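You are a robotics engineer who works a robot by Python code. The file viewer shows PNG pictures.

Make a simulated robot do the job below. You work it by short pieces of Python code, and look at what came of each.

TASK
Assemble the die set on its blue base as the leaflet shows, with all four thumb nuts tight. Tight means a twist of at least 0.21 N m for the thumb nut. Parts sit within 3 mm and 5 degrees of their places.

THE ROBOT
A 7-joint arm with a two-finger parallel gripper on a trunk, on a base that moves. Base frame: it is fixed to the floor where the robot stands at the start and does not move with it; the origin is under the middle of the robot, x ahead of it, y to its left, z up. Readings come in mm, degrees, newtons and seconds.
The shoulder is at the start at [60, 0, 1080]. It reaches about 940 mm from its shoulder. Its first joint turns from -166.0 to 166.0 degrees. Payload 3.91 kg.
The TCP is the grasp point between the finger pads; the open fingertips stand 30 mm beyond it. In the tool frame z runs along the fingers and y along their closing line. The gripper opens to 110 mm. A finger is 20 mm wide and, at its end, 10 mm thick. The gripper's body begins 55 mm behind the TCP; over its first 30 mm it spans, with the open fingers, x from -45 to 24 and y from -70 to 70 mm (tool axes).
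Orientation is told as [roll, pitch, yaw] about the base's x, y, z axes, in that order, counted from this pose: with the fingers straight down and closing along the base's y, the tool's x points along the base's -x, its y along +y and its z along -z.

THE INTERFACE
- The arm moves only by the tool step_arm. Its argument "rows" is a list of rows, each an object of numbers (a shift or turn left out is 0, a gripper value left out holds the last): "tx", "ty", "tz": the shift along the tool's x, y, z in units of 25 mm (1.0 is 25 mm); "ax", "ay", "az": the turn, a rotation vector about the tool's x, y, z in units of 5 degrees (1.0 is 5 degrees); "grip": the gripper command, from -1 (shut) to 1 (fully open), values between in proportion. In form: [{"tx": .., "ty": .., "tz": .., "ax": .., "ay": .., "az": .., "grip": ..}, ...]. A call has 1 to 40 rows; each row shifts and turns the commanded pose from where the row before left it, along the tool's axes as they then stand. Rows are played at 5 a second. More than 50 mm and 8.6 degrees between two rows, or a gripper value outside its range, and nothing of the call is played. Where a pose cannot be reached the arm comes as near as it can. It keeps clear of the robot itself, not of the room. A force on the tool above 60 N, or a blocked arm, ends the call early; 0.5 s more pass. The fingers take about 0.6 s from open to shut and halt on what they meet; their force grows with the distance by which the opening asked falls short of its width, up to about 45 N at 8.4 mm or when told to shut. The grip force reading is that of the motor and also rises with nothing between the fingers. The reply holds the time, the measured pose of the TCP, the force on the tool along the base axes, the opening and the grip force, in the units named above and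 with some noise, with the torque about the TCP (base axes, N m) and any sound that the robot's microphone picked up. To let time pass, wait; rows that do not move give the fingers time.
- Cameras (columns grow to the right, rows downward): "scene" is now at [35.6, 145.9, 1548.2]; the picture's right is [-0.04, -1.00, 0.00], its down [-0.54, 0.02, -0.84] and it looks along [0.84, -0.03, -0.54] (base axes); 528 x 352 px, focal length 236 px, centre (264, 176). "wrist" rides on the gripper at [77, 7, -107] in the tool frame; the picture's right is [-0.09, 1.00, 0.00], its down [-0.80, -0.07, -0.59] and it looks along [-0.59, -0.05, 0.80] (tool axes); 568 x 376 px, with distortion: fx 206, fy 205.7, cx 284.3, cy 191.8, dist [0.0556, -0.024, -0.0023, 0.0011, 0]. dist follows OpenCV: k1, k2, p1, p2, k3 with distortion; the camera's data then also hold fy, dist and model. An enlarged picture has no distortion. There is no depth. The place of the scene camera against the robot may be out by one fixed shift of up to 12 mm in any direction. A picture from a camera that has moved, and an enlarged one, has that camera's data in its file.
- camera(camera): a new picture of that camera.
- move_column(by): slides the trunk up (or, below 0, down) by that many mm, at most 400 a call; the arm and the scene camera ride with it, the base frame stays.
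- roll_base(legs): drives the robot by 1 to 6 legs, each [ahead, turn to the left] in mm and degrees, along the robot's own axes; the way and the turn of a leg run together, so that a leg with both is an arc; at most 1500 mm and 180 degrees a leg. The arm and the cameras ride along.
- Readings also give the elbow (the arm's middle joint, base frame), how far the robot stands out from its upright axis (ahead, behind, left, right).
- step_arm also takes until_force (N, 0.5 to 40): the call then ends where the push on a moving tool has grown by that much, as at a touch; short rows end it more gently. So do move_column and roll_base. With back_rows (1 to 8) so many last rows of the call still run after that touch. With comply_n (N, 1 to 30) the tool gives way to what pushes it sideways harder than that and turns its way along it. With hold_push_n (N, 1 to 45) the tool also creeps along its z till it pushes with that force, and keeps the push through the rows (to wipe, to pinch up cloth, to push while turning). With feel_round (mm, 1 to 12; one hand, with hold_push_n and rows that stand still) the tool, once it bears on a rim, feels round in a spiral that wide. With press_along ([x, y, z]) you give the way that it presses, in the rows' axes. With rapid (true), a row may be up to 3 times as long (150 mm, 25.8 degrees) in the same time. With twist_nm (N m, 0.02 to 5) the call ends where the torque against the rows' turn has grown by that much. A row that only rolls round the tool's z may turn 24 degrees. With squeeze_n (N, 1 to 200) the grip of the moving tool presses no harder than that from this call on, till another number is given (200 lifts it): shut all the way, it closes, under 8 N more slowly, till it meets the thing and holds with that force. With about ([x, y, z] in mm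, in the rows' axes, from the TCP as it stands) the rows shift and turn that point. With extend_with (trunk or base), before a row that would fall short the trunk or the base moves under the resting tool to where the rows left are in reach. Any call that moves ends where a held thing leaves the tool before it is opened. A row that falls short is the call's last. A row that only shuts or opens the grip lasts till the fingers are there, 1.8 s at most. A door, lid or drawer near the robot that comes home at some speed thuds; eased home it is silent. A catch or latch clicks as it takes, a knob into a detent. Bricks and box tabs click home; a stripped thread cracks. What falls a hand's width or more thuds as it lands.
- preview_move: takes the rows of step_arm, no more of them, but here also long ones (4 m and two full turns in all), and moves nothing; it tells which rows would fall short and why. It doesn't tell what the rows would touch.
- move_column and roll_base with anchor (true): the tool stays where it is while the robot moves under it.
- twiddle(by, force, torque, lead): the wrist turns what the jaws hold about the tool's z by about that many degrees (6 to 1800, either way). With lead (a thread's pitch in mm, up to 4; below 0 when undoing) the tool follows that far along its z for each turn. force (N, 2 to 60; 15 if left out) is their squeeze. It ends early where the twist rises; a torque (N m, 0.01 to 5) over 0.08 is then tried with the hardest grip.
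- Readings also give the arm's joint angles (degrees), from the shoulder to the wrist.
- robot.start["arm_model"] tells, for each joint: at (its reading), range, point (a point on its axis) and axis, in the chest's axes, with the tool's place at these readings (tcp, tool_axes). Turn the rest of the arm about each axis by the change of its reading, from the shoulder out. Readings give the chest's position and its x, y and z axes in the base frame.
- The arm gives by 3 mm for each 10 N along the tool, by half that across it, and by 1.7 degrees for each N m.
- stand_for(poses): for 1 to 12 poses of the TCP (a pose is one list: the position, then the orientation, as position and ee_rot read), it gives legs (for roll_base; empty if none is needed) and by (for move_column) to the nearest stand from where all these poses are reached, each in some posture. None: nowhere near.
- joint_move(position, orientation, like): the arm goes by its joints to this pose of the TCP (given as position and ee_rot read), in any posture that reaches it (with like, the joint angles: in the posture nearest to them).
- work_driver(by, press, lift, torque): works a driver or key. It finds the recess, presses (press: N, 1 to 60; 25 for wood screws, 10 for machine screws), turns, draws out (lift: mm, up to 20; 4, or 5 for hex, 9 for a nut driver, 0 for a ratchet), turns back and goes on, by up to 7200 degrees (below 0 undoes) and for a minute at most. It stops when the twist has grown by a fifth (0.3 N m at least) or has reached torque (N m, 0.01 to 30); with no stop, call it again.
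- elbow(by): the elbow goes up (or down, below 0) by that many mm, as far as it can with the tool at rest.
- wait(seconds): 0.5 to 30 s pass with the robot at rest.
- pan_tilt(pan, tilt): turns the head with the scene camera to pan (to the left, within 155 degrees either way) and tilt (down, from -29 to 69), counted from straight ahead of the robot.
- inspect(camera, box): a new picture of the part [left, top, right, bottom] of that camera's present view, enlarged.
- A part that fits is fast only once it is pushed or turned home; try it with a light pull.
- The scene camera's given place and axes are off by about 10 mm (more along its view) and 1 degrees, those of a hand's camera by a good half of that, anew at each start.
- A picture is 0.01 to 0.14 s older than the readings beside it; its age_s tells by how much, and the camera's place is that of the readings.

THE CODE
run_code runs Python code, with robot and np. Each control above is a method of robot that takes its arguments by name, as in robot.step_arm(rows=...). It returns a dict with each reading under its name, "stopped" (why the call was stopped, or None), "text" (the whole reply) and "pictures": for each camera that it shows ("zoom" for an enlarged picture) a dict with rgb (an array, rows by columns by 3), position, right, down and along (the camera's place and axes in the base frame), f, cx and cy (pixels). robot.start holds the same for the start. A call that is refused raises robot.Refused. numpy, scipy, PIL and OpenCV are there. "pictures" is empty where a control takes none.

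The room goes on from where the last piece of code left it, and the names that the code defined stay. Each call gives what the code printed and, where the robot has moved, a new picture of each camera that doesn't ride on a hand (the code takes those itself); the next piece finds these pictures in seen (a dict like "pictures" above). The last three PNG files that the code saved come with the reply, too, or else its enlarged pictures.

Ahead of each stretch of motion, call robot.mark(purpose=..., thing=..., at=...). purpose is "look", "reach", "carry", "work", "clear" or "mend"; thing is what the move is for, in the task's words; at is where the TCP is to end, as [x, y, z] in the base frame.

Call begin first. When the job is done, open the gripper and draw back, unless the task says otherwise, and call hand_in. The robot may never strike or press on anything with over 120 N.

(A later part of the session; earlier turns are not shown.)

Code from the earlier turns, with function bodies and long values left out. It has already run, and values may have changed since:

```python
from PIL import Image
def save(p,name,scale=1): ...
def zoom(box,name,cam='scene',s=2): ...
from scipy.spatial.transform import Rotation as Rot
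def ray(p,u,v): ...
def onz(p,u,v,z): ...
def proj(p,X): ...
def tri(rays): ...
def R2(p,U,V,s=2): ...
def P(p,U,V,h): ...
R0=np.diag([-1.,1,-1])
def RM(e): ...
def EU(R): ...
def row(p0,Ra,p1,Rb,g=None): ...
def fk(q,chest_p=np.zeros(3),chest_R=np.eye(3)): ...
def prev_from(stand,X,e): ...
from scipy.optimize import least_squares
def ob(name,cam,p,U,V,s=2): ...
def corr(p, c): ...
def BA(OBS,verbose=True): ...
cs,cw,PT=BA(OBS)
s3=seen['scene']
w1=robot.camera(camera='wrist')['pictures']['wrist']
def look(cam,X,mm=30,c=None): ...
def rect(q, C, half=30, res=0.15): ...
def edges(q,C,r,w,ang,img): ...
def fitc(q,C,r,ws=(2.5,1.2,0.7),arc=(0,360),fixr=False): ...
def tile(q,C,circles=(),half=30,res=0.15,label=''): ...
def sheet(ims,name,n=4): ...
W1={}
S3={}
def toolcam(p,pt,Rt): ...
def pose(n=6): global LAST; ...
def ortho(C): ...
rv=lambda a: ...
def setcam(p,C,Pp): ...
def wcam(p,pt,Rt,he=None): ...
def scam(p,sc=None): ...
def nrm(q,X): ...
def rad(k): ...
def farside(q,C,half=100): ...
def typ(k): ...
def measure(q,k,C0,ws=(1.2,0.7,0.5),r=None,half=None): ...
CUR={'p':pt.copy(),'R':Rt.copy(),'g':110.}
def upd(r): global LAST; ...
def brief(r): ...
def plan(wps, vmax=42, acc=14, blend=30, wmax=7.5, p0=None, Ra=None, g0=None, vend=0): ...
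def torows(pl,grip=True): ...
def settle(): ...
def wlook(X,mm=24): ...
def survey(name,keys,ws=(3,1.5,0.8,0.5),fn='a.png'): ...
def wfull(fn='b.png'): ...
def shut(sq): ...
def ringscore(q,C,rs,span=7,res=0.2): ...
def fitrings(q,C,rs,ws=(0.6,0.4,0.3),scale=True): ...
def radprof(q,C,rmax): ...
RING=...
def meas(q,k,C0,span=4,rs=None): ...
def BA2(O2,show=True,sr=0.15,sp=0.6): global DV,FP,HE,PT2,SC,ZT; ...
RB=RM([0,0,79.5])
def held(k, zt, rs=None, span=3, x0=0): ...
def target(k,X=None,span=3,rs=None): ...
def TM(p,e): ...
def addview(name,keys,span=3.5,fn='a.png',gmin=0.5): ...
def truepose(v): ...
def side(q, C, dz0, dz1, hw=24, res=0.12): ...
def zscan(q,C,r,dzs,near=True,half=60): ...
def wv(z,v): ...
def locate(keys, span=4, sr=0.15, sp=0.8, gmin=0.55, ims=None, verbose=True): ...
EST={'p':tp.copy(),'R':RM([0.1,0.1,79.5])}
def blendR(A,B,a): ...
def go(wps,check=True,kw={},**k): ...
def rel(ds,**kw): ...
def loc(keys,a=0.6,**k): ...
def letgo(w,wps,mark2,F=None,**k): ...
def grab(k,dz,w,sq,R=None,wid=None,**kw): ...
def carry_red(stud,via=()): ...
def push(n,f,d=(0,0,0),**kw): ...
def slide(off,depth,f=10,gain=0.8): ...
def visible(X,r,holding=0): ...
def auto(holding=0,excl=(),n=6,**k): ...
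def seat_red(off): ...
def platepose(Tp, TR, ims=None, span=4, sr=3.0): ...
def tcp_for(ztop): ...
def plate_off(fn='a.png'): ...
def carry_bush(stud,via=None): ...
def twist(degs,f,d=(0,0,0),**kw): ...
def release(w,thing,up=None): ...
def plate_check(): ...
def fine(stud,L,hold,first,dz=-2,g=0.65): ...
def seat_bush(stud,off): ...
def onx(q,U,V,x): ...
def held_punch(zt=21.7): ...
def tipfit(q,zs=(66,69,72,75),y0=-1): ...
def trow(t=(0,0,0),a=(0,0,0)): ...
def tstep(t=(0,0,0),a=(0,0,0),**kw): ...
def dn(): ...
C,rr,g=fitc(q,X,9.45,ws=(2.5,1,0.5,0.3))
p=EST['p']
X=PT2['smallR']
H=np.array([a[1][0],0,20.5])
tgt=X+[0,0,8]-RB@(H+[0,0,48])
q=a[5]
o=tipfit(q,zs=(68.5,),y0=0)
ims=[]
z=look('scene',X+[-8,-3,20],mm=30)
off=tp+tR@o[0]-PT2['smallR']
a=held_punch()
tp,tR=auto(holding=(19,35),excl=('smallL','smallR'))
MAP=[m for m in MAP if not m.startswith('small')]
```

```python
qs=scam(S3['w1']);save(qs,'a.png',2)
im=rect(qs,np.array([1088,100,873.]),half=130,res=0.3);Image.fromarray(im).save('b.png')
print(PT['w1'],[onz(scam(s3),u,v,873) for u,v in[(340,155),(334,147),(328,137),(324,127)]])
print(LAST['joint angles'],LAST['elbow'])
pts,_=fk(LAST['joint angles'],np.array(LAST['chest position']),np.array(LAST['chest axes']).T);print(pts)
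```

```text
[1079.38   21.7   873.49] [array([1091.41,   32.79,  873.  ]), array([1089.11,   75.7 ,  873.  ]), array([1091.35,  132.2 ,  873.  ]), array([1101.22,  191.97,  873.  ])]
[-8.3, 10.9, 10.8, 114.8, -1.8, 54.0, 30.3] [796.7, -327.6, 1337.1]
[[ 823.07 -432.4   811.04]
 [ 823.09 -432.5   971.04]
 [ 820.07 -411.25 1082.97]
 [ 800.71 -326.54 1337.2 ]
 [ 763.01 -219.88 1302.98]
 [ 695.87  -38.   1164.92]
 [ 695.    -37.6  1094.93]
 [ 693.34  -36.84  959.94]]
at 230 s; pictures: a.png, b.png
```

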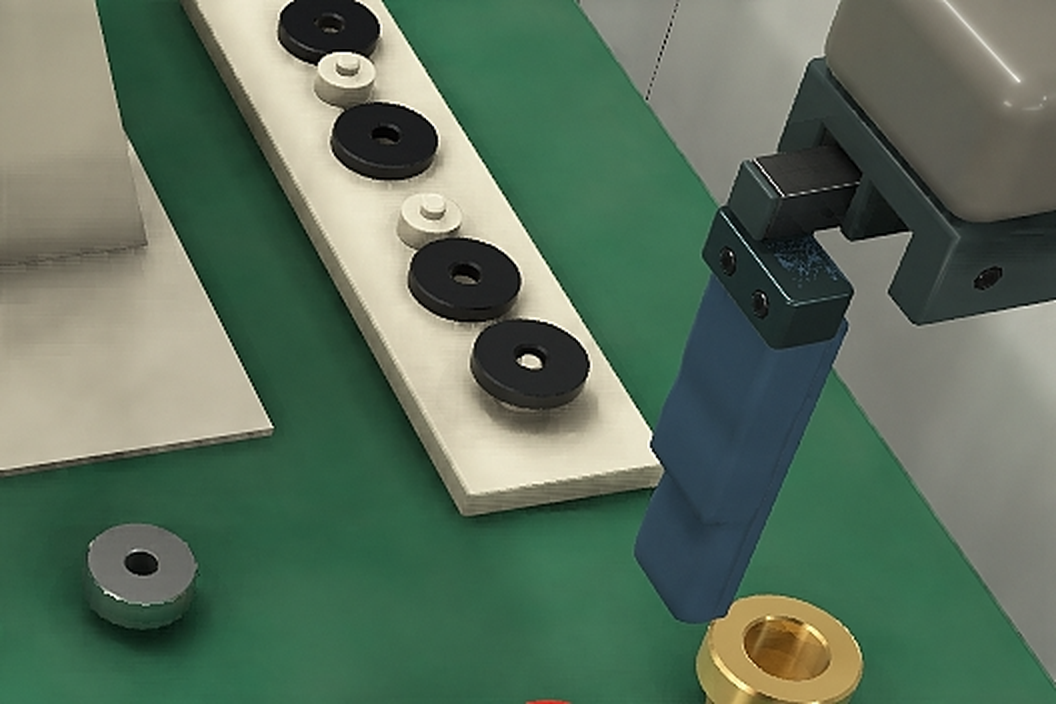

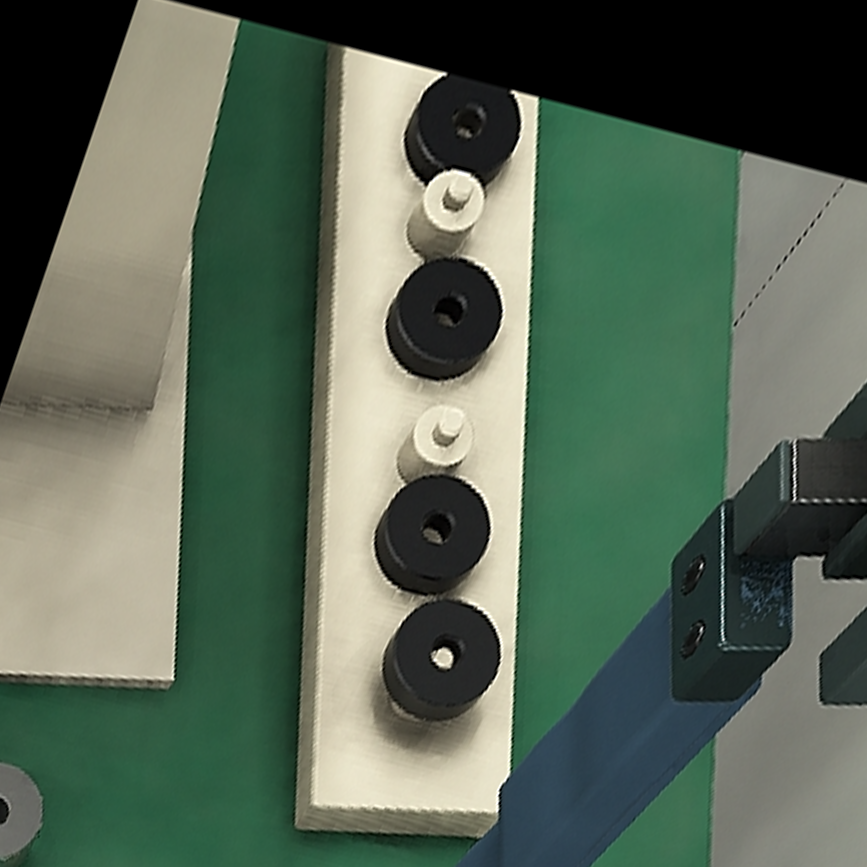

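```python
RING['w']=[16.8,5.1]
qw=wv(W1['w1'],'w1')
Cs,s,g=meas(qs,'w',np.array([1086.2,26.1,882.]),span=3);Cw,s2_,g2=meas(qw,'w',Cs,span=4);print(Cs,s,g,Cw,s2_,g2)
X,e=tri([ray(qs,*proj(qs,Cs)[0]),ray(qw,*proj(qw,Cw)[0])]);print('w1',X,e,radprof(qs,Cs,20))
PT2['w1']=X
for k,C in(('w2',[1088.4,70.9,874]),('w3',[1092.3,136.5,874]),('w4',[1098,193,874])):
    C,s,g=meas(qs,'w',np.array(C,float),span=3);PT2[k]=C;print(k,C,s,g)
LEAF=np.array([972,34,1122.])
def segd(P,a,b): t=np.clip((P-a)@(b-a)/((b-a)@(b-a)),0,1);return np.linalg.norm(P-a-t*(b-a))
def room():
    pts,_=fk(LAST['joint angles'],np.array(LAST['chest position']),np.array(LAST['chest axes']).T)
    E=[LEAF+t*np.array([-146,10,-259.]) for t in np.linspace(0,0.6,13)]+[LEAF+t*np.array([15,420,0.]) for t in np.linspace(0,0.6,25)]
    print('   elbow',pts[3],'wrist',pts[5],'leaflet to forearm axis',round(min(min(segd(P,pts[4],pts[5]),segd(P,pts[3],pts[5])) for P in E)),'to tool axis',round(min(segd(P,pts[5],pts[7]) for P in E)))
X=PT2['w1'];p=EST['p']
letgo(34,[([p[0],p[1],1018],RB),([820,-95,1012],RB),([X[0],-85,1000],RB,52),([X[0],X[1],975],RB),(X+[0,0,55],RB)],('second punch','washer',X+[0,0,25]),blend=35)
brief(settle());room()
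ims=[];C,s,g,im=target('w1');print(C,s,g);q=wlook(C);print(radprof(q,C,20));sheet([im],'a.png');wfull();save(wlook(C+[0,20,0],50),'c.png',2)
```

```text
[1086.03   26.52  882.  ] 0.9787984560367414 0.7791666666666667 [1085.19   26.18  882.  ] 0.9701345956165328 0.6125
w1 [1084.96   25.01  883.43] [0.1, 0.1] [(np.float64(1.15), np.float64(2.29)), (np.float64(1.8), np.float64(1.89)), (np.float64(3.6), np.float64(1.79)), (np.float64(5.0), np.float64(1.95)), (np.float64(15.55), np.float64(2.52)), (np.float64(19.8), np.float64(0.84))]
w2 [1088.8    71.36  874.  ] 0.9814318539682924 0.6875
w3 [1092.42  136.08  874.  ] 0.9689079636196299 0.6083333333333333
w4 [1098.    192.88  874.  ] 0.9888975291996955 0.7375
t 230.4 p [692.3, -36.0, 958.1] e [0.7, 0.0, 79.5] F [0.8, 0.0, 0.0] M [0.03, 0.01, 0.0] open 33.5 gf 0.1 | stop: None {"joints allow a turn about the tool's z of": [150.0, -210.0]}
t 234.1 p [1085.9, 22.7, 937.6] e [0.0, 0.3, 79.4] F [-1.0, 0.0, 0.2] M [-0.01, -0.01, 0.02] open 51.5 gf 0.0 | stop: None {"joints allow a turn about the tool's z of": [240.0, -200.0]}
   rows 17 miss [ 0.94 -2.31 -0.83] [-0.29  0.05 -0.1 ]
t 234.6 p [1085.9, 22.8, 937.5] e [0.0, 0.3, 79.4] F [-0.3, -0.2, -0.5] M [0.04, 0.01, 0.02] open 51.5 gf 0.0 | stop: None {'mean force': [0.25, -0.13, 0.1]}
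   elbow [ 903.02 -237.93 1289.96] wrist [1085.87   24.66 1143.22] leaflet to forearm axis 108 to tool axis 114
[1085.96   23.92  883.43] 0.9672814074463705 0.44166666666666665
[(np.float64(2.1), np.float64(2.19)), (np.float64(3.7), np.float64(2.28)), (np.float64(4.9), np.float64(1.81)), (np.float64(15.45), np.float64(2.57)), (np.float64(18.15), np.float64(0.76))]
at 235 s; pictures: scene, a.png, b.png, c.png
```

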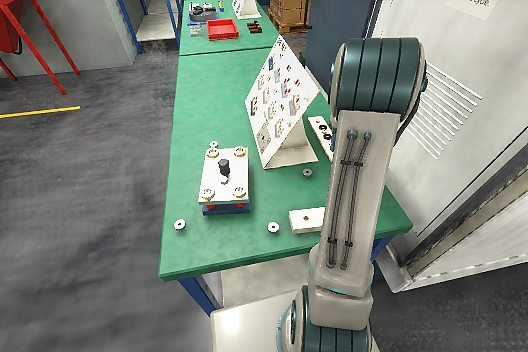

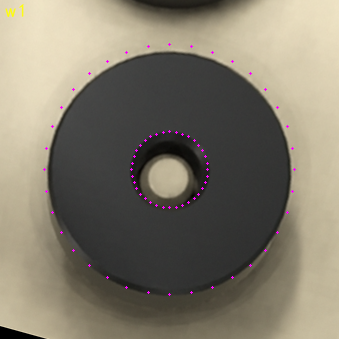

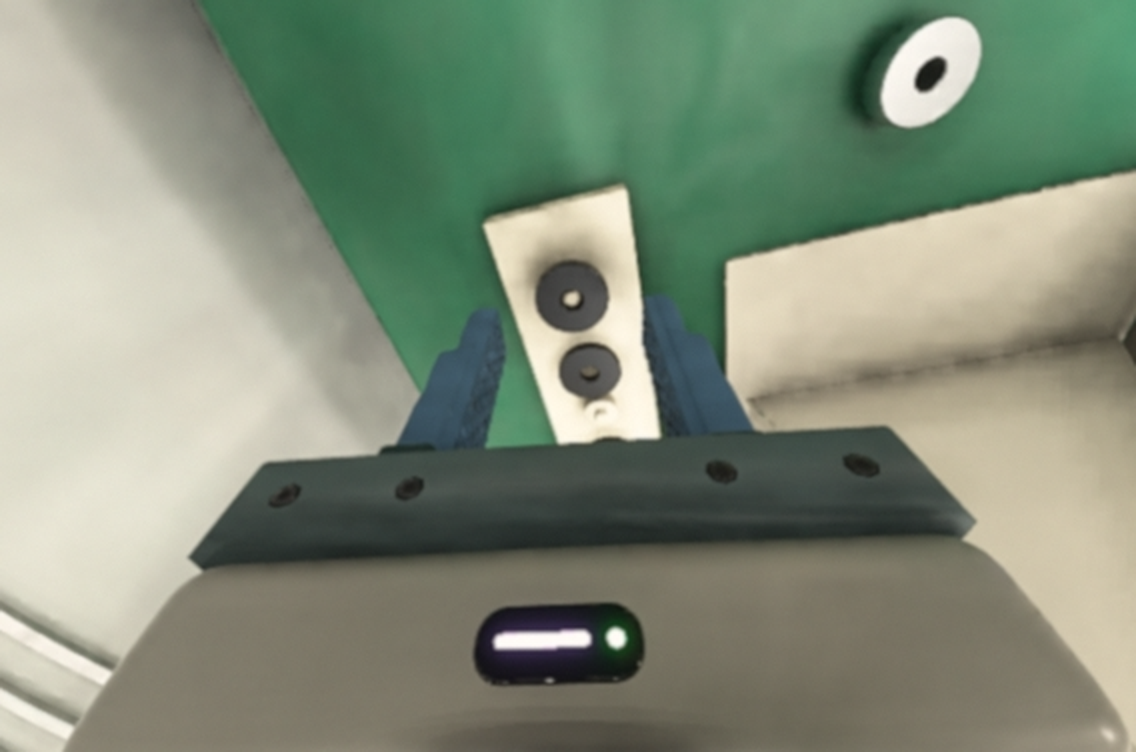

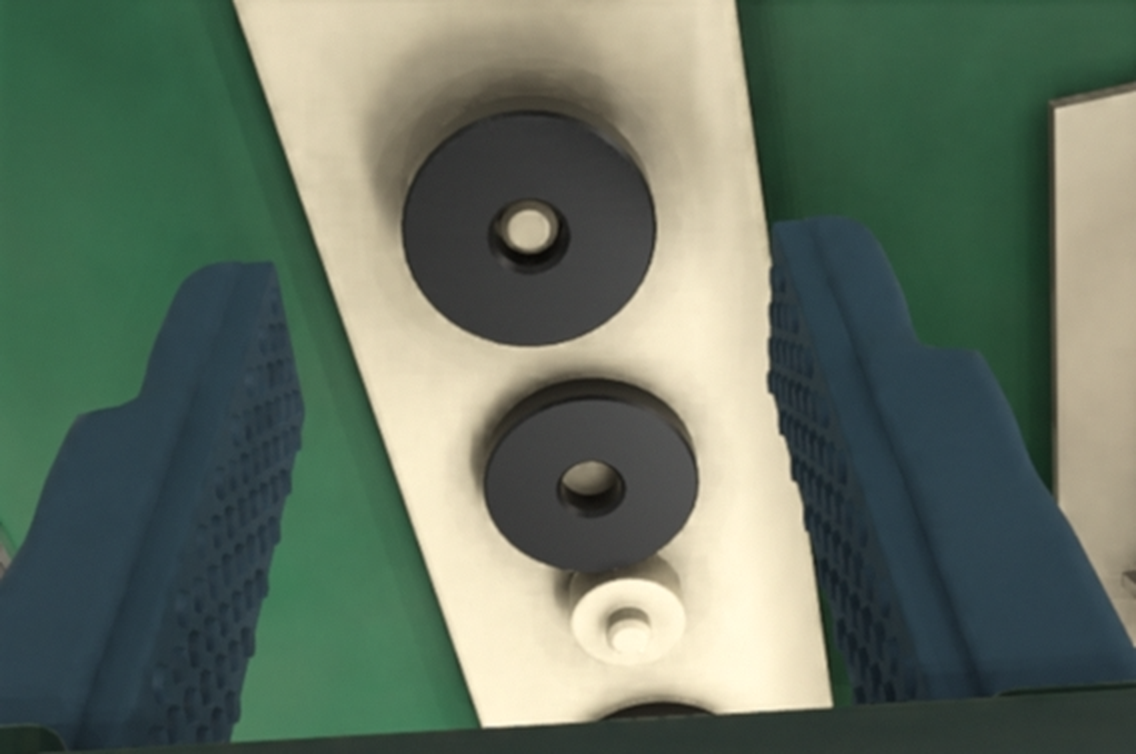

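```python
tp,tR=loc(['nut_far'])
def wfit(q,C0):
    C=ringscore(q,np.array(C0,float),[15.4,4.95],span=3)
    Ca,ra,g=fitc(q,C,15.4,ws=(0.8,0.5,0.3),arc=farside(q,C,70),fixr=True);Cb,rb,g2=fitc(q,C,4.95,ws=(0.4,0.3),arc=farside(q,C,100),fixr=True)
    return Ca,Cb,g,g2
for k in('w1','w2'):
    q=wcam(wlook(PT2[k]),tp,tR);Ca,Cb,g,g2=wfit(q,PT2[k]);Sa,Sb,g3,g4=wfit(qs,PT2[k]);print(k,Ca,Cb,Sa,Sb,g,g2,g3,g4)
    X,e=tri([ray(qs,*proj(qs,(Sa+Sb)/2)[0]),ray(q,*proj(q,(Ca+Cb)/2)[0])]);print('  tri',X,e,[(round(float(a),2),float(b)) for a,b in radprof(q,(Ca+Cb)/2,18)])
    print('  side',zscan(q,(Ca+Cb)/2,15.9,np.arange(3,-12,-0.1),half=50),zscan(qs,(Sa+Sb)/2,15.9,np.arange(3,-12,-0.1),half=50))
q=wcam(w1,tp,tR)
print('rack corners',tri([ray(q,625/2,186/2),ray(qs,468/2,494/2)]),tri([ray(q,623/2,184/2),ray(qs,465/2,516/2)]))
```

```text
seen [('nut_far', [1.2, -1.2], 1.003, 0.97)] res [0.1 0.1] true-read [-0.69  0.92  0.34]
   true-est [ 0.1  -0.94 -0.47]
w1 [1085.31   25.07  883.43] [1085.27   25.08  883.43] [1085.24   24.86  883.43] [1085.34   25.33  883.43] 1.0 1.0 1.0 1.0
  tri [1085.29   25.08  883.44] [0.0, 0.0] [(2.1, 2.14), (3.75, 2.36), (5.05, 1.88), (15.55, 2.71)]
  side [(0.9, 1.34), (-1.5, 1.82), (-6.5, 0.81)] [(0.5, 1.64), (-0.7, 1.65), (-5.4, 3.23), (-7.0, 1.42), (-11.4, 1.21)]
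w2 [1088.21   70.85  874.  ] [1088.17   70.86  874.  ] [1088.84   71.27  874.  ] [1089.18   71.05  874.  ] 1.0 1.0 1.0 1.0
  tri [1088.03   69.81  875.43] [0.0, 0.0] [(1.2, 1.17), (3.85, 1.16), (5.15, 2.39), (15.65, 2.32), (17.7, 1.09)]
  side [(0.3, 2.27), (-1.3, 1.71), (-5.0, 1.39), (-6.2, 2.68)] [(0.5, 2.2), (-0.6, 1.94), (-4.3, 2.73), (-5.3, 5.08), (-7.6, 1.38), (-9.0, 1.34), (-10.7, 0.97)]
rack corners (array([1053.93,   -9.17,  869.64]), [0.8, 0.8]) (array([1054.5 ,   -8.79,  860.89]), [0.1, 0.1])
at 235 s; pictures: 714_zoom.png, 715_zoom.png, 716_zoom.png
```

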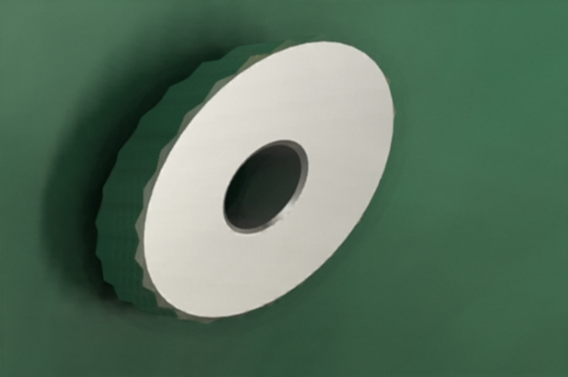

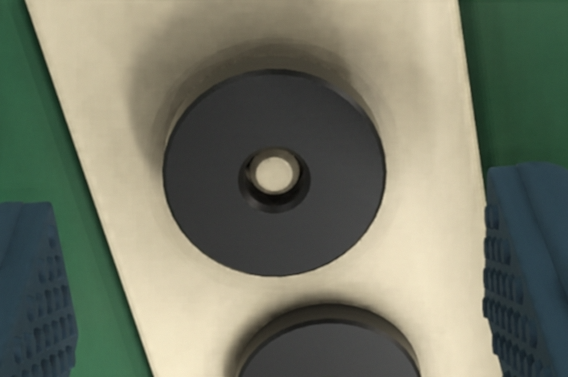

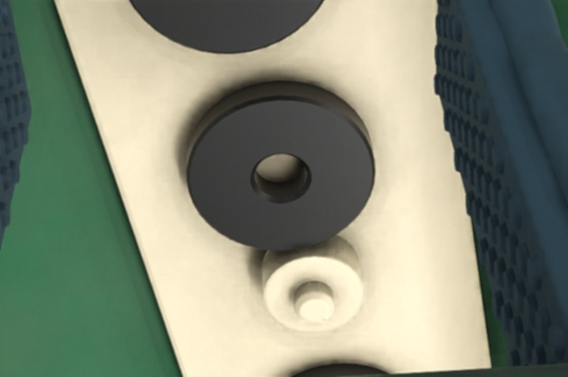

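```python
RING['w']=[15.5,5.05]
PT2['w1']=np.array([1085.3,25.08,883.44]);PT2['w2']=np.array([1088.03,69.81,875.43])
for k in('w3','w4'): PT2[k]=onz(qs,*proj(qs,PT2[k])[0],875.4);print(PT2[k])
def wmeas(q,C0):
    C=ringscore(q,np.array(C0,float),[15.4,5.05],span=4)
    Ca,ra,g=fitc(q,C,15.55,ws=(0.6,0.4,0.3),arc=farside(q,C,105));Cb,rb,g2=fitc(q,C,5.05,ws=(0.4,0.3),arc=farside(q,C,100),fixr=True)
    return (Ca+Cb)/2,ra,min(g,g2)
q=wcam(wlook(PT2['w1']),tp,tR);C,RW,g=wmeas(q,PT2['w1']);print(C,RW,g)
def held_w(zt=25):
    p,R=CUR['p'],CUR['R'];q=wcam(wlook(p+R@[0,0,zt]),np.zeros(3),R0)
    Cb,s,g=meas(q,'w',R0@[0,0,zt],span=3,rs=[5.05]);Ca,ra,g2=fitc(q,Cb,15.55,ws=(0.6,0.4,0.3),arc=((-70,70),(120,240)))
    print('   held washer',R0@Cb,round(s,3),round(g,2),R0@Ca,round(ra,2),round(g2,2))
    return R0@Cb,tile(q,Cb,[(Cb,5.05*s),(Ca,ra)],half=22,res=0.13,label='held')
X=PT2['w1'];go([(X+[0,0,25],RB,44)],vmax=18,acc=8);shut(25);brief(settle())
tp,tR=loc(['nut_far'],a=0.3);zt=float(tp[2]-X[2]);print('zt',zt)
H,im1=held_w(zt)
assert 29<LAST['opening']<33
def carry_w(stud,via):
    X=PT2[stud];tgt=X+[0,0,5]-RB@(H+[0,0,6])
    robot.mark(purpose='carry',thing='washer',at=[float(X[0]),float(X[1]),971.])
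    go(via+[([tgt[0],tgt[1],1022],RB),(tgt,RB)],blend=28);brief(settle())
p=EST['p']
carry_w('studFL',[(p+[0,0,60],RB),([1080,-85,1000],RB),([830,-90,1022],RB)])
H,im2=held_w(zt)
ims=[im1,im2];tp,tR=auto(holding=(22,33),ims=ims);sheet(ims,'a.png');wfull()
off=tp+tR@(H+[0,0,6])-PT2['studFL'];print('off',off)
```

```text
[1091.45  134.54  875.4 ]
[1097.02  191.2   875.4 ]
[1085.3    24.72  883.44] 15.817771945147033 1.0
t 235.7 p [1085.1, 25.7, 907.9] e [0.0, 0.3, 79.4] F [-0.1, -0.4, 0.6] M [0.02, -0.02, 0.01] open 44.7 gf 0.1 | stop: None {"joints allow a turn about the tool's z of": [240.0, -200.0]}
   rows 4 miss [-0.2   0.62 -0.54] [-0.29  0.05 -0.1 ]
t 236.9 p [1085.0, 25.7, 908.2] e [0.0, -0.1, 79.3] F [0.1, 0.3, 0.7] M [-0.01, -0.02, 0.02] open 30.9 gf 21.6 | stop: None {'mean force': [0.21, -0.05, 0.03], "joints allow a turn about the tool's z of": [240.0, -200.0]}
t 237.4 p [1085.0, 25.7, 908.1] e [0.0, -0.1, 79.3] F [-0.6, 0.1, 0.3] M [0.04, -0.01, -0.04] open 30.9 gf 22.0 | stop: None {'mean force': [0.15, -0.04, -0.13]}
   seen [('nut_far', [0.4, -0.3], 0.999, 0.97)] res [0. 0.] true-read [-0.21  0.23  0.13]
   true-est [-0.48  0.76 -0.13]
zt 24.785987307732285
   held washer [ 1.49 -0.03 24.79] 1.022 0.94 [ 1.82  0.05 24.79] 15.82 1.0
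t 241.6 p [673.8, 86.5, 989.0] e [-0.1, -0.1, 79.3] F [0.8, 0.3, -0.4] M [0.03, 0.02, -0.01] open 30.9 gf 22.2 | stop: None {"joints allow a turn about the tool's z of": [190.0, -240.0]}
   rows 19 miss [ 0.07  0.37 -1.14] [ 0.08 -0.12 -0.2 ]
t 242.1 p [673.9, 86.4, 989.2] e [0.0, -0.1, 79.3] F [0.4, -0.6, -0.9] M [0.03, 0.01, -0.03] open 30.9 gf 21.7 | stop: None {'mean force': [0.06, -0.34, -0.33]}
   held washer [ 1.27  0.04 24.79] 0.99 0.69 [ 1.32  0.06 24.79] 15.47 1.0
   seen [('studBL', [0.1, 0.7], 0.997, 0.89)] res [-0.  -0.1] true-read [-0.02 -0.59 -0.14]
   true-est [ 0.14 -0.37 -0.91]
off [ 0.13 -0.07  3.92]
at 242 s; pictures: scene, a.png, b.png
```

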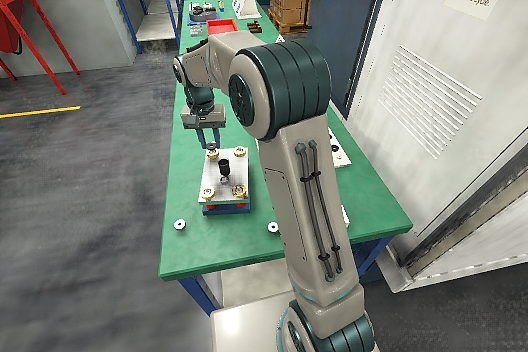

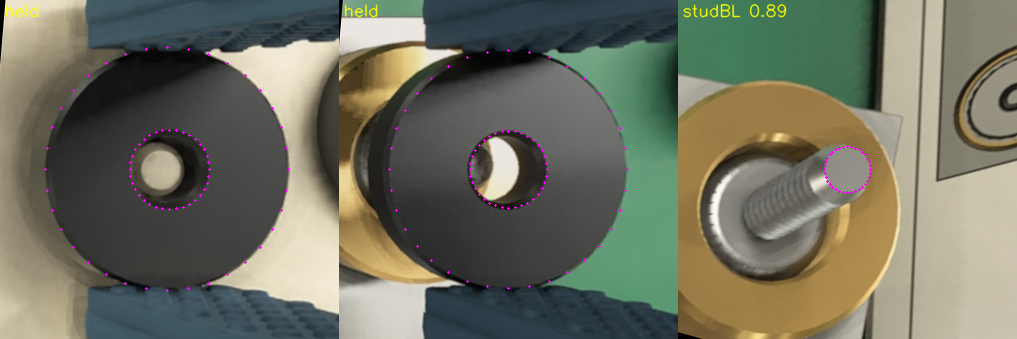

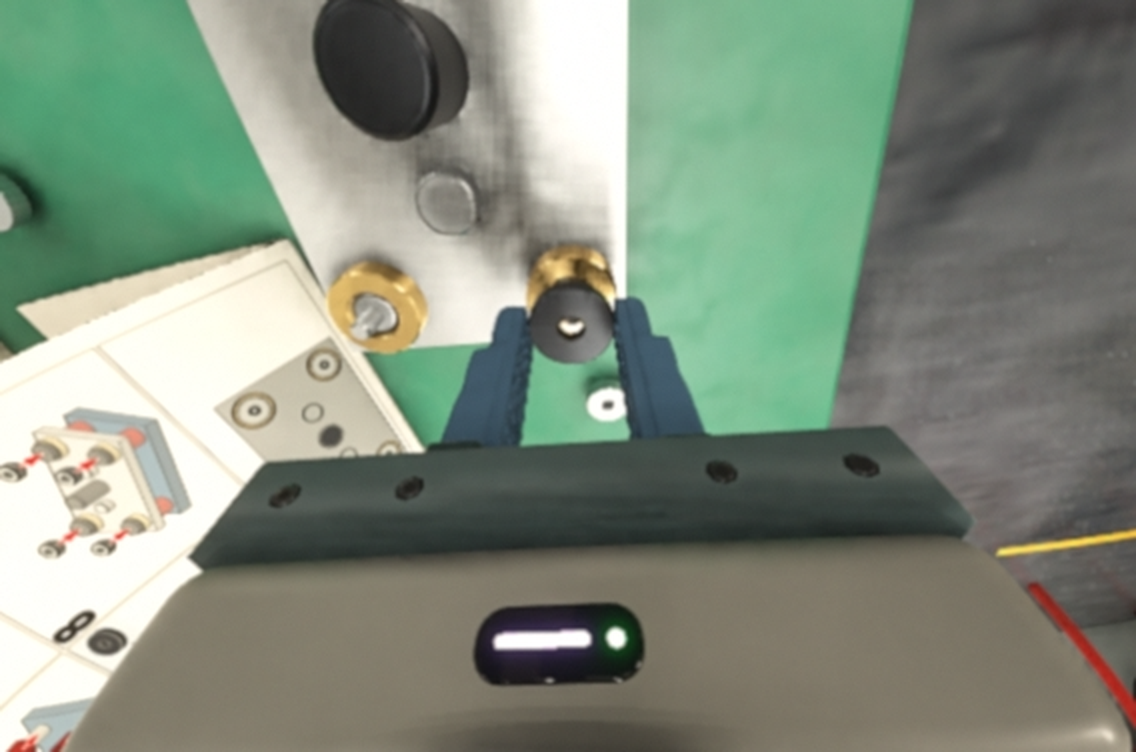

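```python
push(8,5,d=(0,0,-1));brief(settle())
H2,im2=held_w(zt)
ims=[im2];tp,tR=auto(holding=(22,33),ims=ims);sheet(ims,'a.png');print('top',tp+tR@H2)
save(wlook(CUR['p']-[0,0,25],36),'b.png',2)
```

```text
t 244.3 p [671.9, 84.6, 973.0] e [0.0, -0.2, 79.3] F [-1.0, 1.8, 0.1] M [0.07, 0.01, -0.03] open 30.9 gf 22.0 | stop: None {'mean force': [-0.64, 1.55, 0.18], "joints allow a turn about the tool's z of": [190.0, -240.0]}
t 244.8 p [671.8, 84.5, 972.9] e [0.0, -0.2, 79.3] F [-1.1, 2.3, -0.1] M [0.08, -0.01, 0.04] open 30.9 gf 22.1 | stop: None {'mean force': [-0.07, 2.33, -0.42]}
   held washer [ 0.42  0.17 24.79] 0.965 0.42 [ 1.32  0.05 24.79] 15.48 1.0
   seen [('studFL', [-2.3, -1.1], 0.999, 1.0), ('studBL', [-2.5, -1.3], 0.993, 0.83)] res [-0.2  0.   0.1  0.1] true-read [2.17 1.01 0.2 ]
   true-est [ 0.14 -0.45  0.1 ]
top [673.8   85.24 948.32]
at 245 s; pictures: scene, a.png, b.png
```

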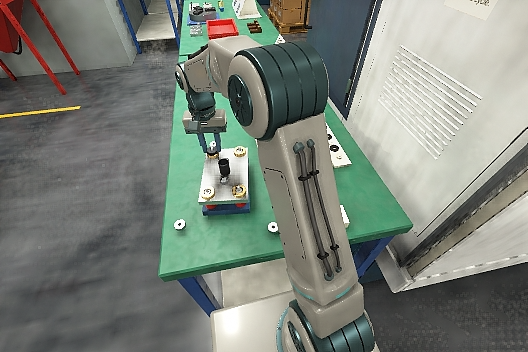

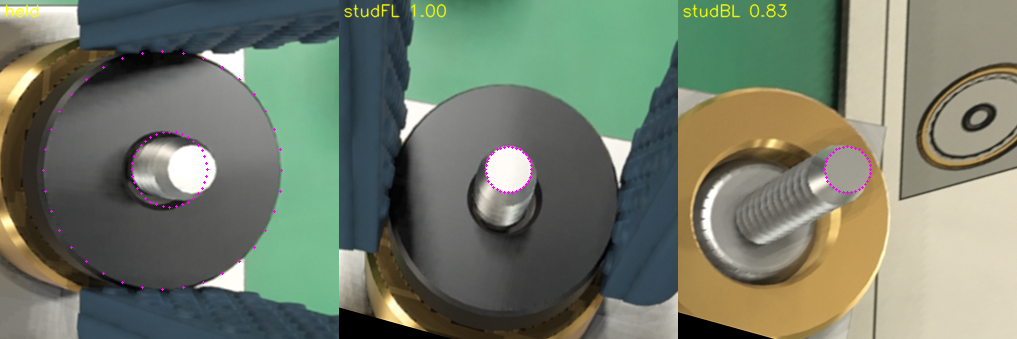

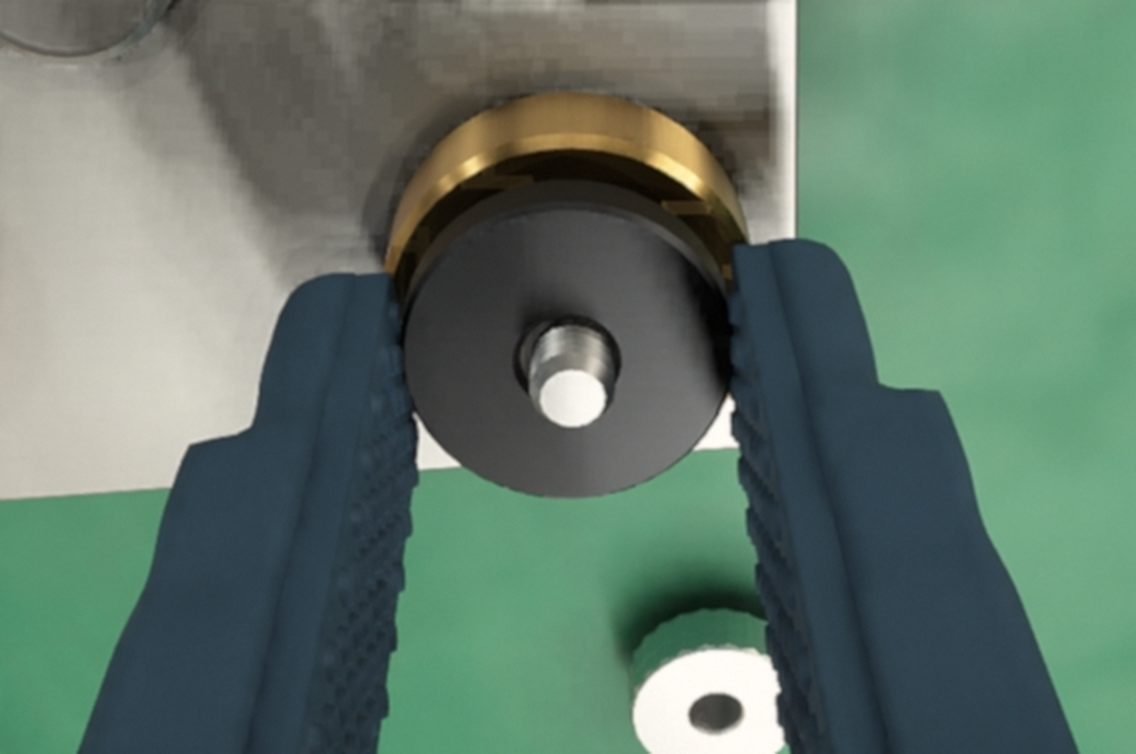

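```python
push(2,5,d=(0,0.3,-1));print('top',CUR['p'][2]-zt)
def to_rack(k,thing):
    X=PT2[k];p=EST['p']
    letgo(44,[([p[0],p[1],1020],RB),([825,-92,1015],RB),([1088,-85,1000],RB,50),([X[0],X[1],985],RB),(X+[0,0,52],RB)],('washer',thing,X+[0,0,25]),blend=30)
    brief(settle());room()
to_rack('w2','second washer')
ims=[];tp,tR=loc(['w2','w3','nut_far'],ims=ims);sheet(ims,'a.png');wfull();
```

```text
t 245.6 p [673.0, 84.6, 970.5] e [0.0, -0.2, 79.3] F [-2.2, 1.1, 4.6] M [-0.02, -0.04, -0.01] open 30.9 gf 21.9 | stop: None {'mean force': [-1.2, 0.97, 3.05], "joints allow a turn about the tool's z of": [190.0, -240.0]}
top 945.7140126922677
t 246.3 p [673.9, 83.9, 969.6] e [-0.1, -0.1, 79.3] F [0.5, -0.1, -0.4] M [-0.01, 0.01, -0.01] open 43.6 gf 0.0 | stop: None {"joints allow a turn about the tool's z of": [190.0, -240.0]}
t 251.0 p [1088.4, 69.1, 926.4] e [-0.1, 0.2, 79.5] F [0.8, -0.3, 0.1] M [0.01, 0.01, -0.01] open 49.7 gf 0.1 | stop: None {"joints allow a turn about the tool's z of": [230.0, -190.0]}
   rows 21 miss [ 0.37 -0.71 -1.03] [-0.21 -0.06  0.  ]
t 251.5 p [1088.6, 69.0, 926.5] e [-0.2, 0.1, 79.5] F [0.0, -0.1, -1.4] M [-0.01, -0.01, 0.0] open 49.7 gf 0.0 | stop: None {'mean force': [0.19, -0.37, 0.05]}
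   elbow [ 910.31 -204.5  1264.98] wrist [1086.83   69.83 1132.68] leaflet to forearm axis 89 to tool axis 114
   seen [('w2', [0.7, -0.1], 0.999, 0.71), ('w3', [0.7, -0.5], 0.989, 0.71)] res [-0.  -0.5  0.1  0.5] true-read [-0.7  -0.06  0.48]
   true-est [-0.19 -0.77 -0.3 ]
at 251 s; pictures: scene, a.png, b.png
```

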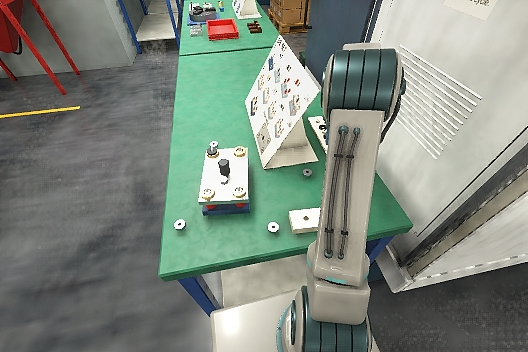

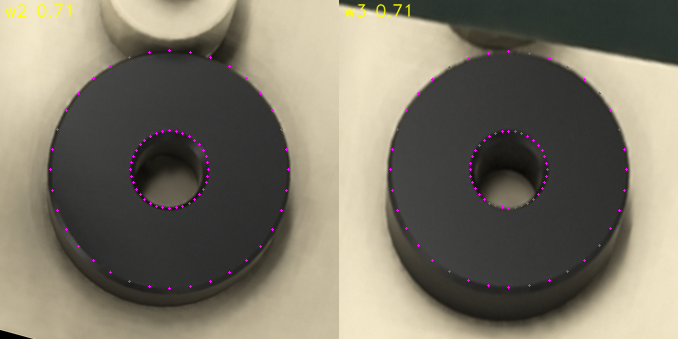

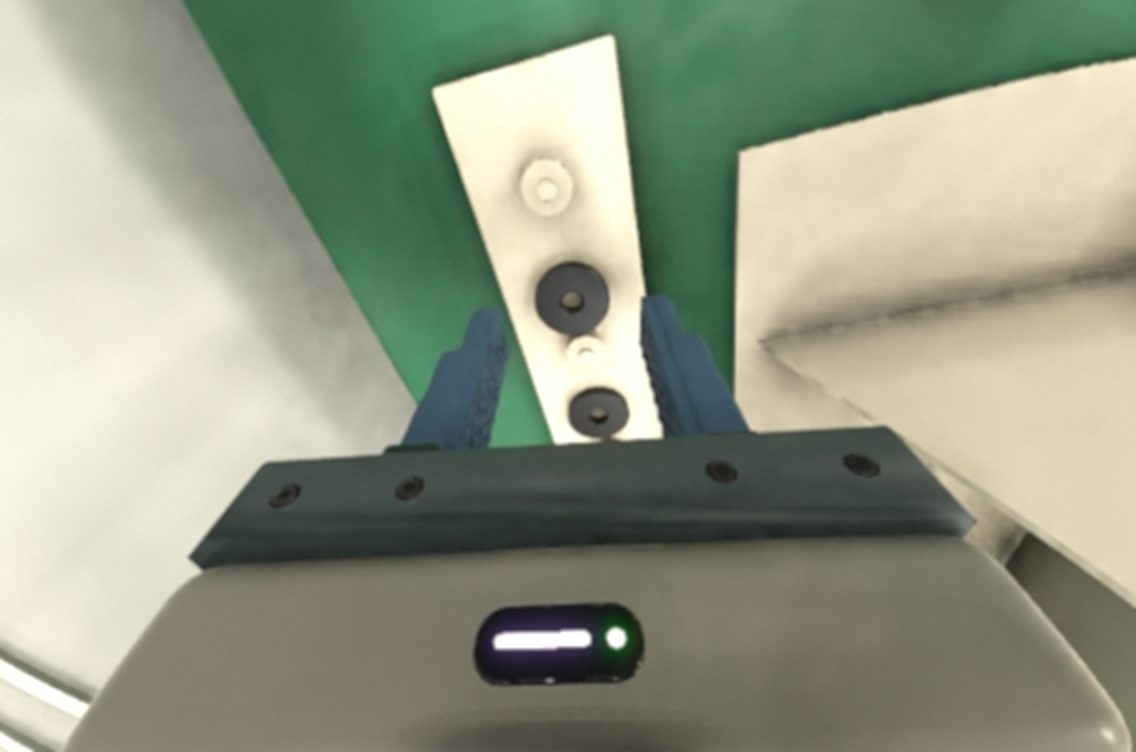

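```python
def pick_flat(k):
    X=PT2[k]
    go([(X+[0,0,29],RB,43)],vmax=16,acc=8)
    dz=CUR['p'][2]-(X[2]+24.6)
    rel([[0,0,-dz/2]]*2,until_force=3);settle();print('   F',LAST['mean force'],'z',CUR['p'][2]-X[2])
    shut(25);brief(settle());room()
    zt=float(CUR['p'][2]-X[2]);H,im=held_w(zt);assert 29<LAST['opening']<33
    return zt,H,im
zt,H,im1=pick_flat('w2');save(wlook(CUR['p']-[0,0,25],36),'b.png',2)
def swivel(pts):
    s,w,e=pts[1],pts[5],pts[3];u=(w-s)/np.linalg.norm(w-s);v=(e-s)-((e-s)@u)*u;up=np.array([0,0,1.])-u[2]*u;up/=np.linalg.norm(up)
    return np.degrees(np.arctan2(v@np.cross(u,up),v@up))
CP=np.array(LAST['chest position']);CR=np.array(LAST['chest axes']).T
print('swivel (right +)',swivel(fk(LAST['joint angles'],CP,CR)[0]),LAST['joint angles'])
def ik(X,R,sw,dz=0,q0=None):
    def f(q):
        pts,Rk=fk(q,CP+[0,0,dz],CR);return np.concatenate([pts[7]-X,300*Rot.from_matrix(Rk@R.T).as_rotvec(),[swivel(pts)-sw]])
    s=least_squares(f,np.array(LAST['joint angles']) if q0 is None else q0);return s.x,fk(s.x,CP+[0,0,dz],CR)[0],s.cost
EL=[LEAF+t*np.array([-146,10,-259.]) for t in np.linspace(0,0.6,13)]+[LEAF+t*np.array([15,420,0.]) for t in np.linspace(0,0.6,25)]
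for k in('w3','w4'):
  for dz in(0,190):
    for sw in(-10,0,20,40):
        q,pts,c=ik(PT2[k]+[0,0,25],RB,sw,dz);print(k,dz,sw,round(min(min(segd(P,pts[4],pts[5]),segd(P,pts[3],pts[5])) for P in EL)),q.round(0),round(c,3))
```

```text
t 252.6 p [1088.4, 68.8, 903.3] e [0.4, 0.2, 79.5] F [0.8, 0.3, -0.3] M [0.0, 0.0, 0.02] open 43.1 gf 0.0 | stop: None {"joints allow a turn about the tool's z of": [230.0, -190.0]}
   rows 4 miss [ 0.37 -1.01 -1.13] [-0.12  0.43 -0.  ]
t 253.4 p [1088.8, 70.5, 900.9] e [0.4, 0.2, 79.5] F [0.3, 0.6, 0.3] M [-0.04, 0.01, -0.02] open 43.1 gf 0.0 | stop: None {"joints allow a turn about the tool's z of": [230.0, -190.0]}
   F [0.1, 0.12, -0.13] z 25.470000000000027
t 255.2 p [1088.8, 70.6, 901.4] e [0.4, 0.2, 79.5] F [0.9, -0.2, 0.4] M [0.03, 0.04, 0.01] open 30.5 gf 22.3 | stop: None {'mean force': [0.18, 0.04, -0.09], "joints allow a turn about the tool's z of": [230.0, -190.0]}
t 255.7 p [1088.8, 70.7, 901.1] e [0.4, 0.2, 79.5] F [0.3, -0.3, 0.1] M [-0.03, -0.01, -0.01] open 30.5 gf 21.8 | stop: None {'mean force': [0.1, 0.21, 0.1]}
   elbow [ 915.74 -195.71 1256.25] wrist [1089.6    70.9  1105.87] leaflet to forearm axis 83 to tool axis 117
   held washer [-0.02  0.08 25.67] 0.996 0.69 [ 0.04 -0.06 25.67] 15.49 1.0
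swivel (right +) -7.460975062695689 [19.5, 36.1, -12.4, 86.2, 8.8, 58.9, -23.9]
w3 0 -10 59 [ 17.  45. -14.  70.  11.  66. -21.] 0.0
w3 0 0 71 [ 25.  44.  -0.  70.   0.  66. -15.] 0.0
w3 0 20 92 [ 40.  47.  27.  70. -21.  68.  -2.] 0.0
w3 0 40 109 [ 51.  54.  51.  70. -41.  74.   9.] 0.0
w3 190 -10 87 [ 19.  60. -11.  74.  14.  47. -23.] 0.0
w3 190 0 95 [ 25.  60.  -0.  74.   0.  46. -15.] 0.0
w3 190 20 108 [ 38.  62.  23.  74. -27.  49.   1.] 0.0
w3 190 40 116 [ 49.  68.  44.  74. -50.  57.  14.] 0.0
w4 0 -10 41 [ 19.  55. -12.  50.  10.  76. -18.] 0.0
w4 0 0 53 [ 24.  55.  -0.  50.   0.  75. -13.] 0.0
w4 0 20 74 [ 33.  57.  24.  50. -20.  77.  -4.] 0.0
w4 0 40 92 [ 41.  61.  46.  50. -40.  81.   3.] 0.0
w4 190 -10 79 [ 19.  69. -11.  55.  12.  57. -19.] 0.0
w4 190 0 87 [ 24.  68.  -0.  55.   0.  57. -13.] 0.0
w4 190 20 100 [ 33.  70.  21.  55. -23.  59.  -2.] 0.0
w4 190 40 110 [ 41.  75.  42.  55. -45.  64.   7.] 0.0
at 256 s; pictures: scene, b.png
```

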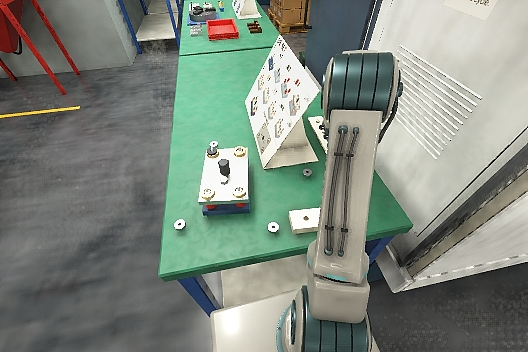

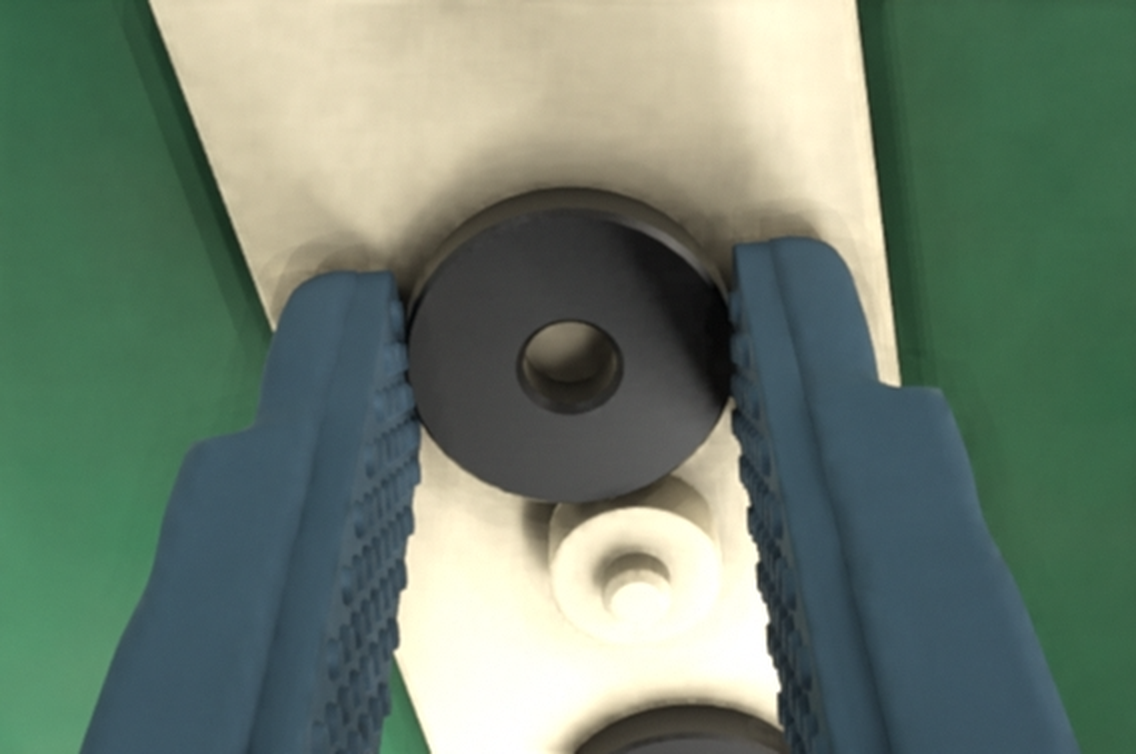

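```python
X=PT2['studBL']
robot.mark(purpose='carry',thing='second washer',at=[float(X[0]),float(X[1]),971.])
z0=CUR['p'][2];r=upd(robot.move_column(by=190));brief(r);print(r['trunk travel left (down, up)'],r['chest position'])
EST['p']=CUR['p'].copy()
tgt=X+[0,0,5]-RB@(H+[0,0,6])
go([([1070,-75,1075],RB),([840,-80,1045],RB),([tgt[0],tgt[1],1022],RB),(tgt,RB)],blend=40);brief(settle())
H,im2=held_w(zt)
MAP+=['bushBR','bushFR','bushBL']
ims=[im2];tp,tR=auto(holding=(22,33),ims=ims);sheet(ims,'a.png');wfull()
off=tp+tR@(H+[0,0,6])-PT2['studBL'];print('off',off)
```

```text
t 258.6 p [1088.6, 69.7, 1090.4] e [0.4, 0.2, 79.5] F [0.1, 0.4, -0.9] M [0.01, 0.05, 0.02] open 30.5 gf 22.2 | stop: None {}
[-606.0, 4.0] [822.7, -492.3, 1161.5]
t 262.3 p [755.6, 69.7, 991.0] e [-0.3, -0.1, 79.5] F [0.0, -0.1, -0.4] M [0.03, 0.0, 0.04] open 30.5 gf 21.9 | stop: None {"joints allow a turn about the tool's z of": [200.0, -240.0]}
   rows 17 miss [-0.36  0.21 -0.02] [ 0.04 -0.31 -0.  ]
t 262.8 p [755.6, 69.5, 991.2] e [-0.3, -0.2, 79.5] F [-0.5, 0.0, 0.2] M [0.01, 0.01, 0.0] open 30.5 gf 22.2 | stop: None {'mean force': [-0.13, -0.11, -0.17]}
   held washer [ 0.16 -0.01 25.67] 1.021 1.0 [ 0.02  0.02 25.67] 15.53 0.98
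   seen [('studFL', [-0.3, 0.1], 1.002, 1.0), ('nut_l', [-0.1, 0.0], 1.004, 1.0), ('nut_far', [0.2, 0.1], 1.008, 0.93)] res [-0.4  0.1  0.5  0.1 -0.  -0.1] true-read [ 0.19 -0.05 -0.12]
   true-est [-0.11 -0.07  0.07]
off [ 0.05 -0.16  5.06]
at 263 s; pictures: scene, a.png, b.png
```

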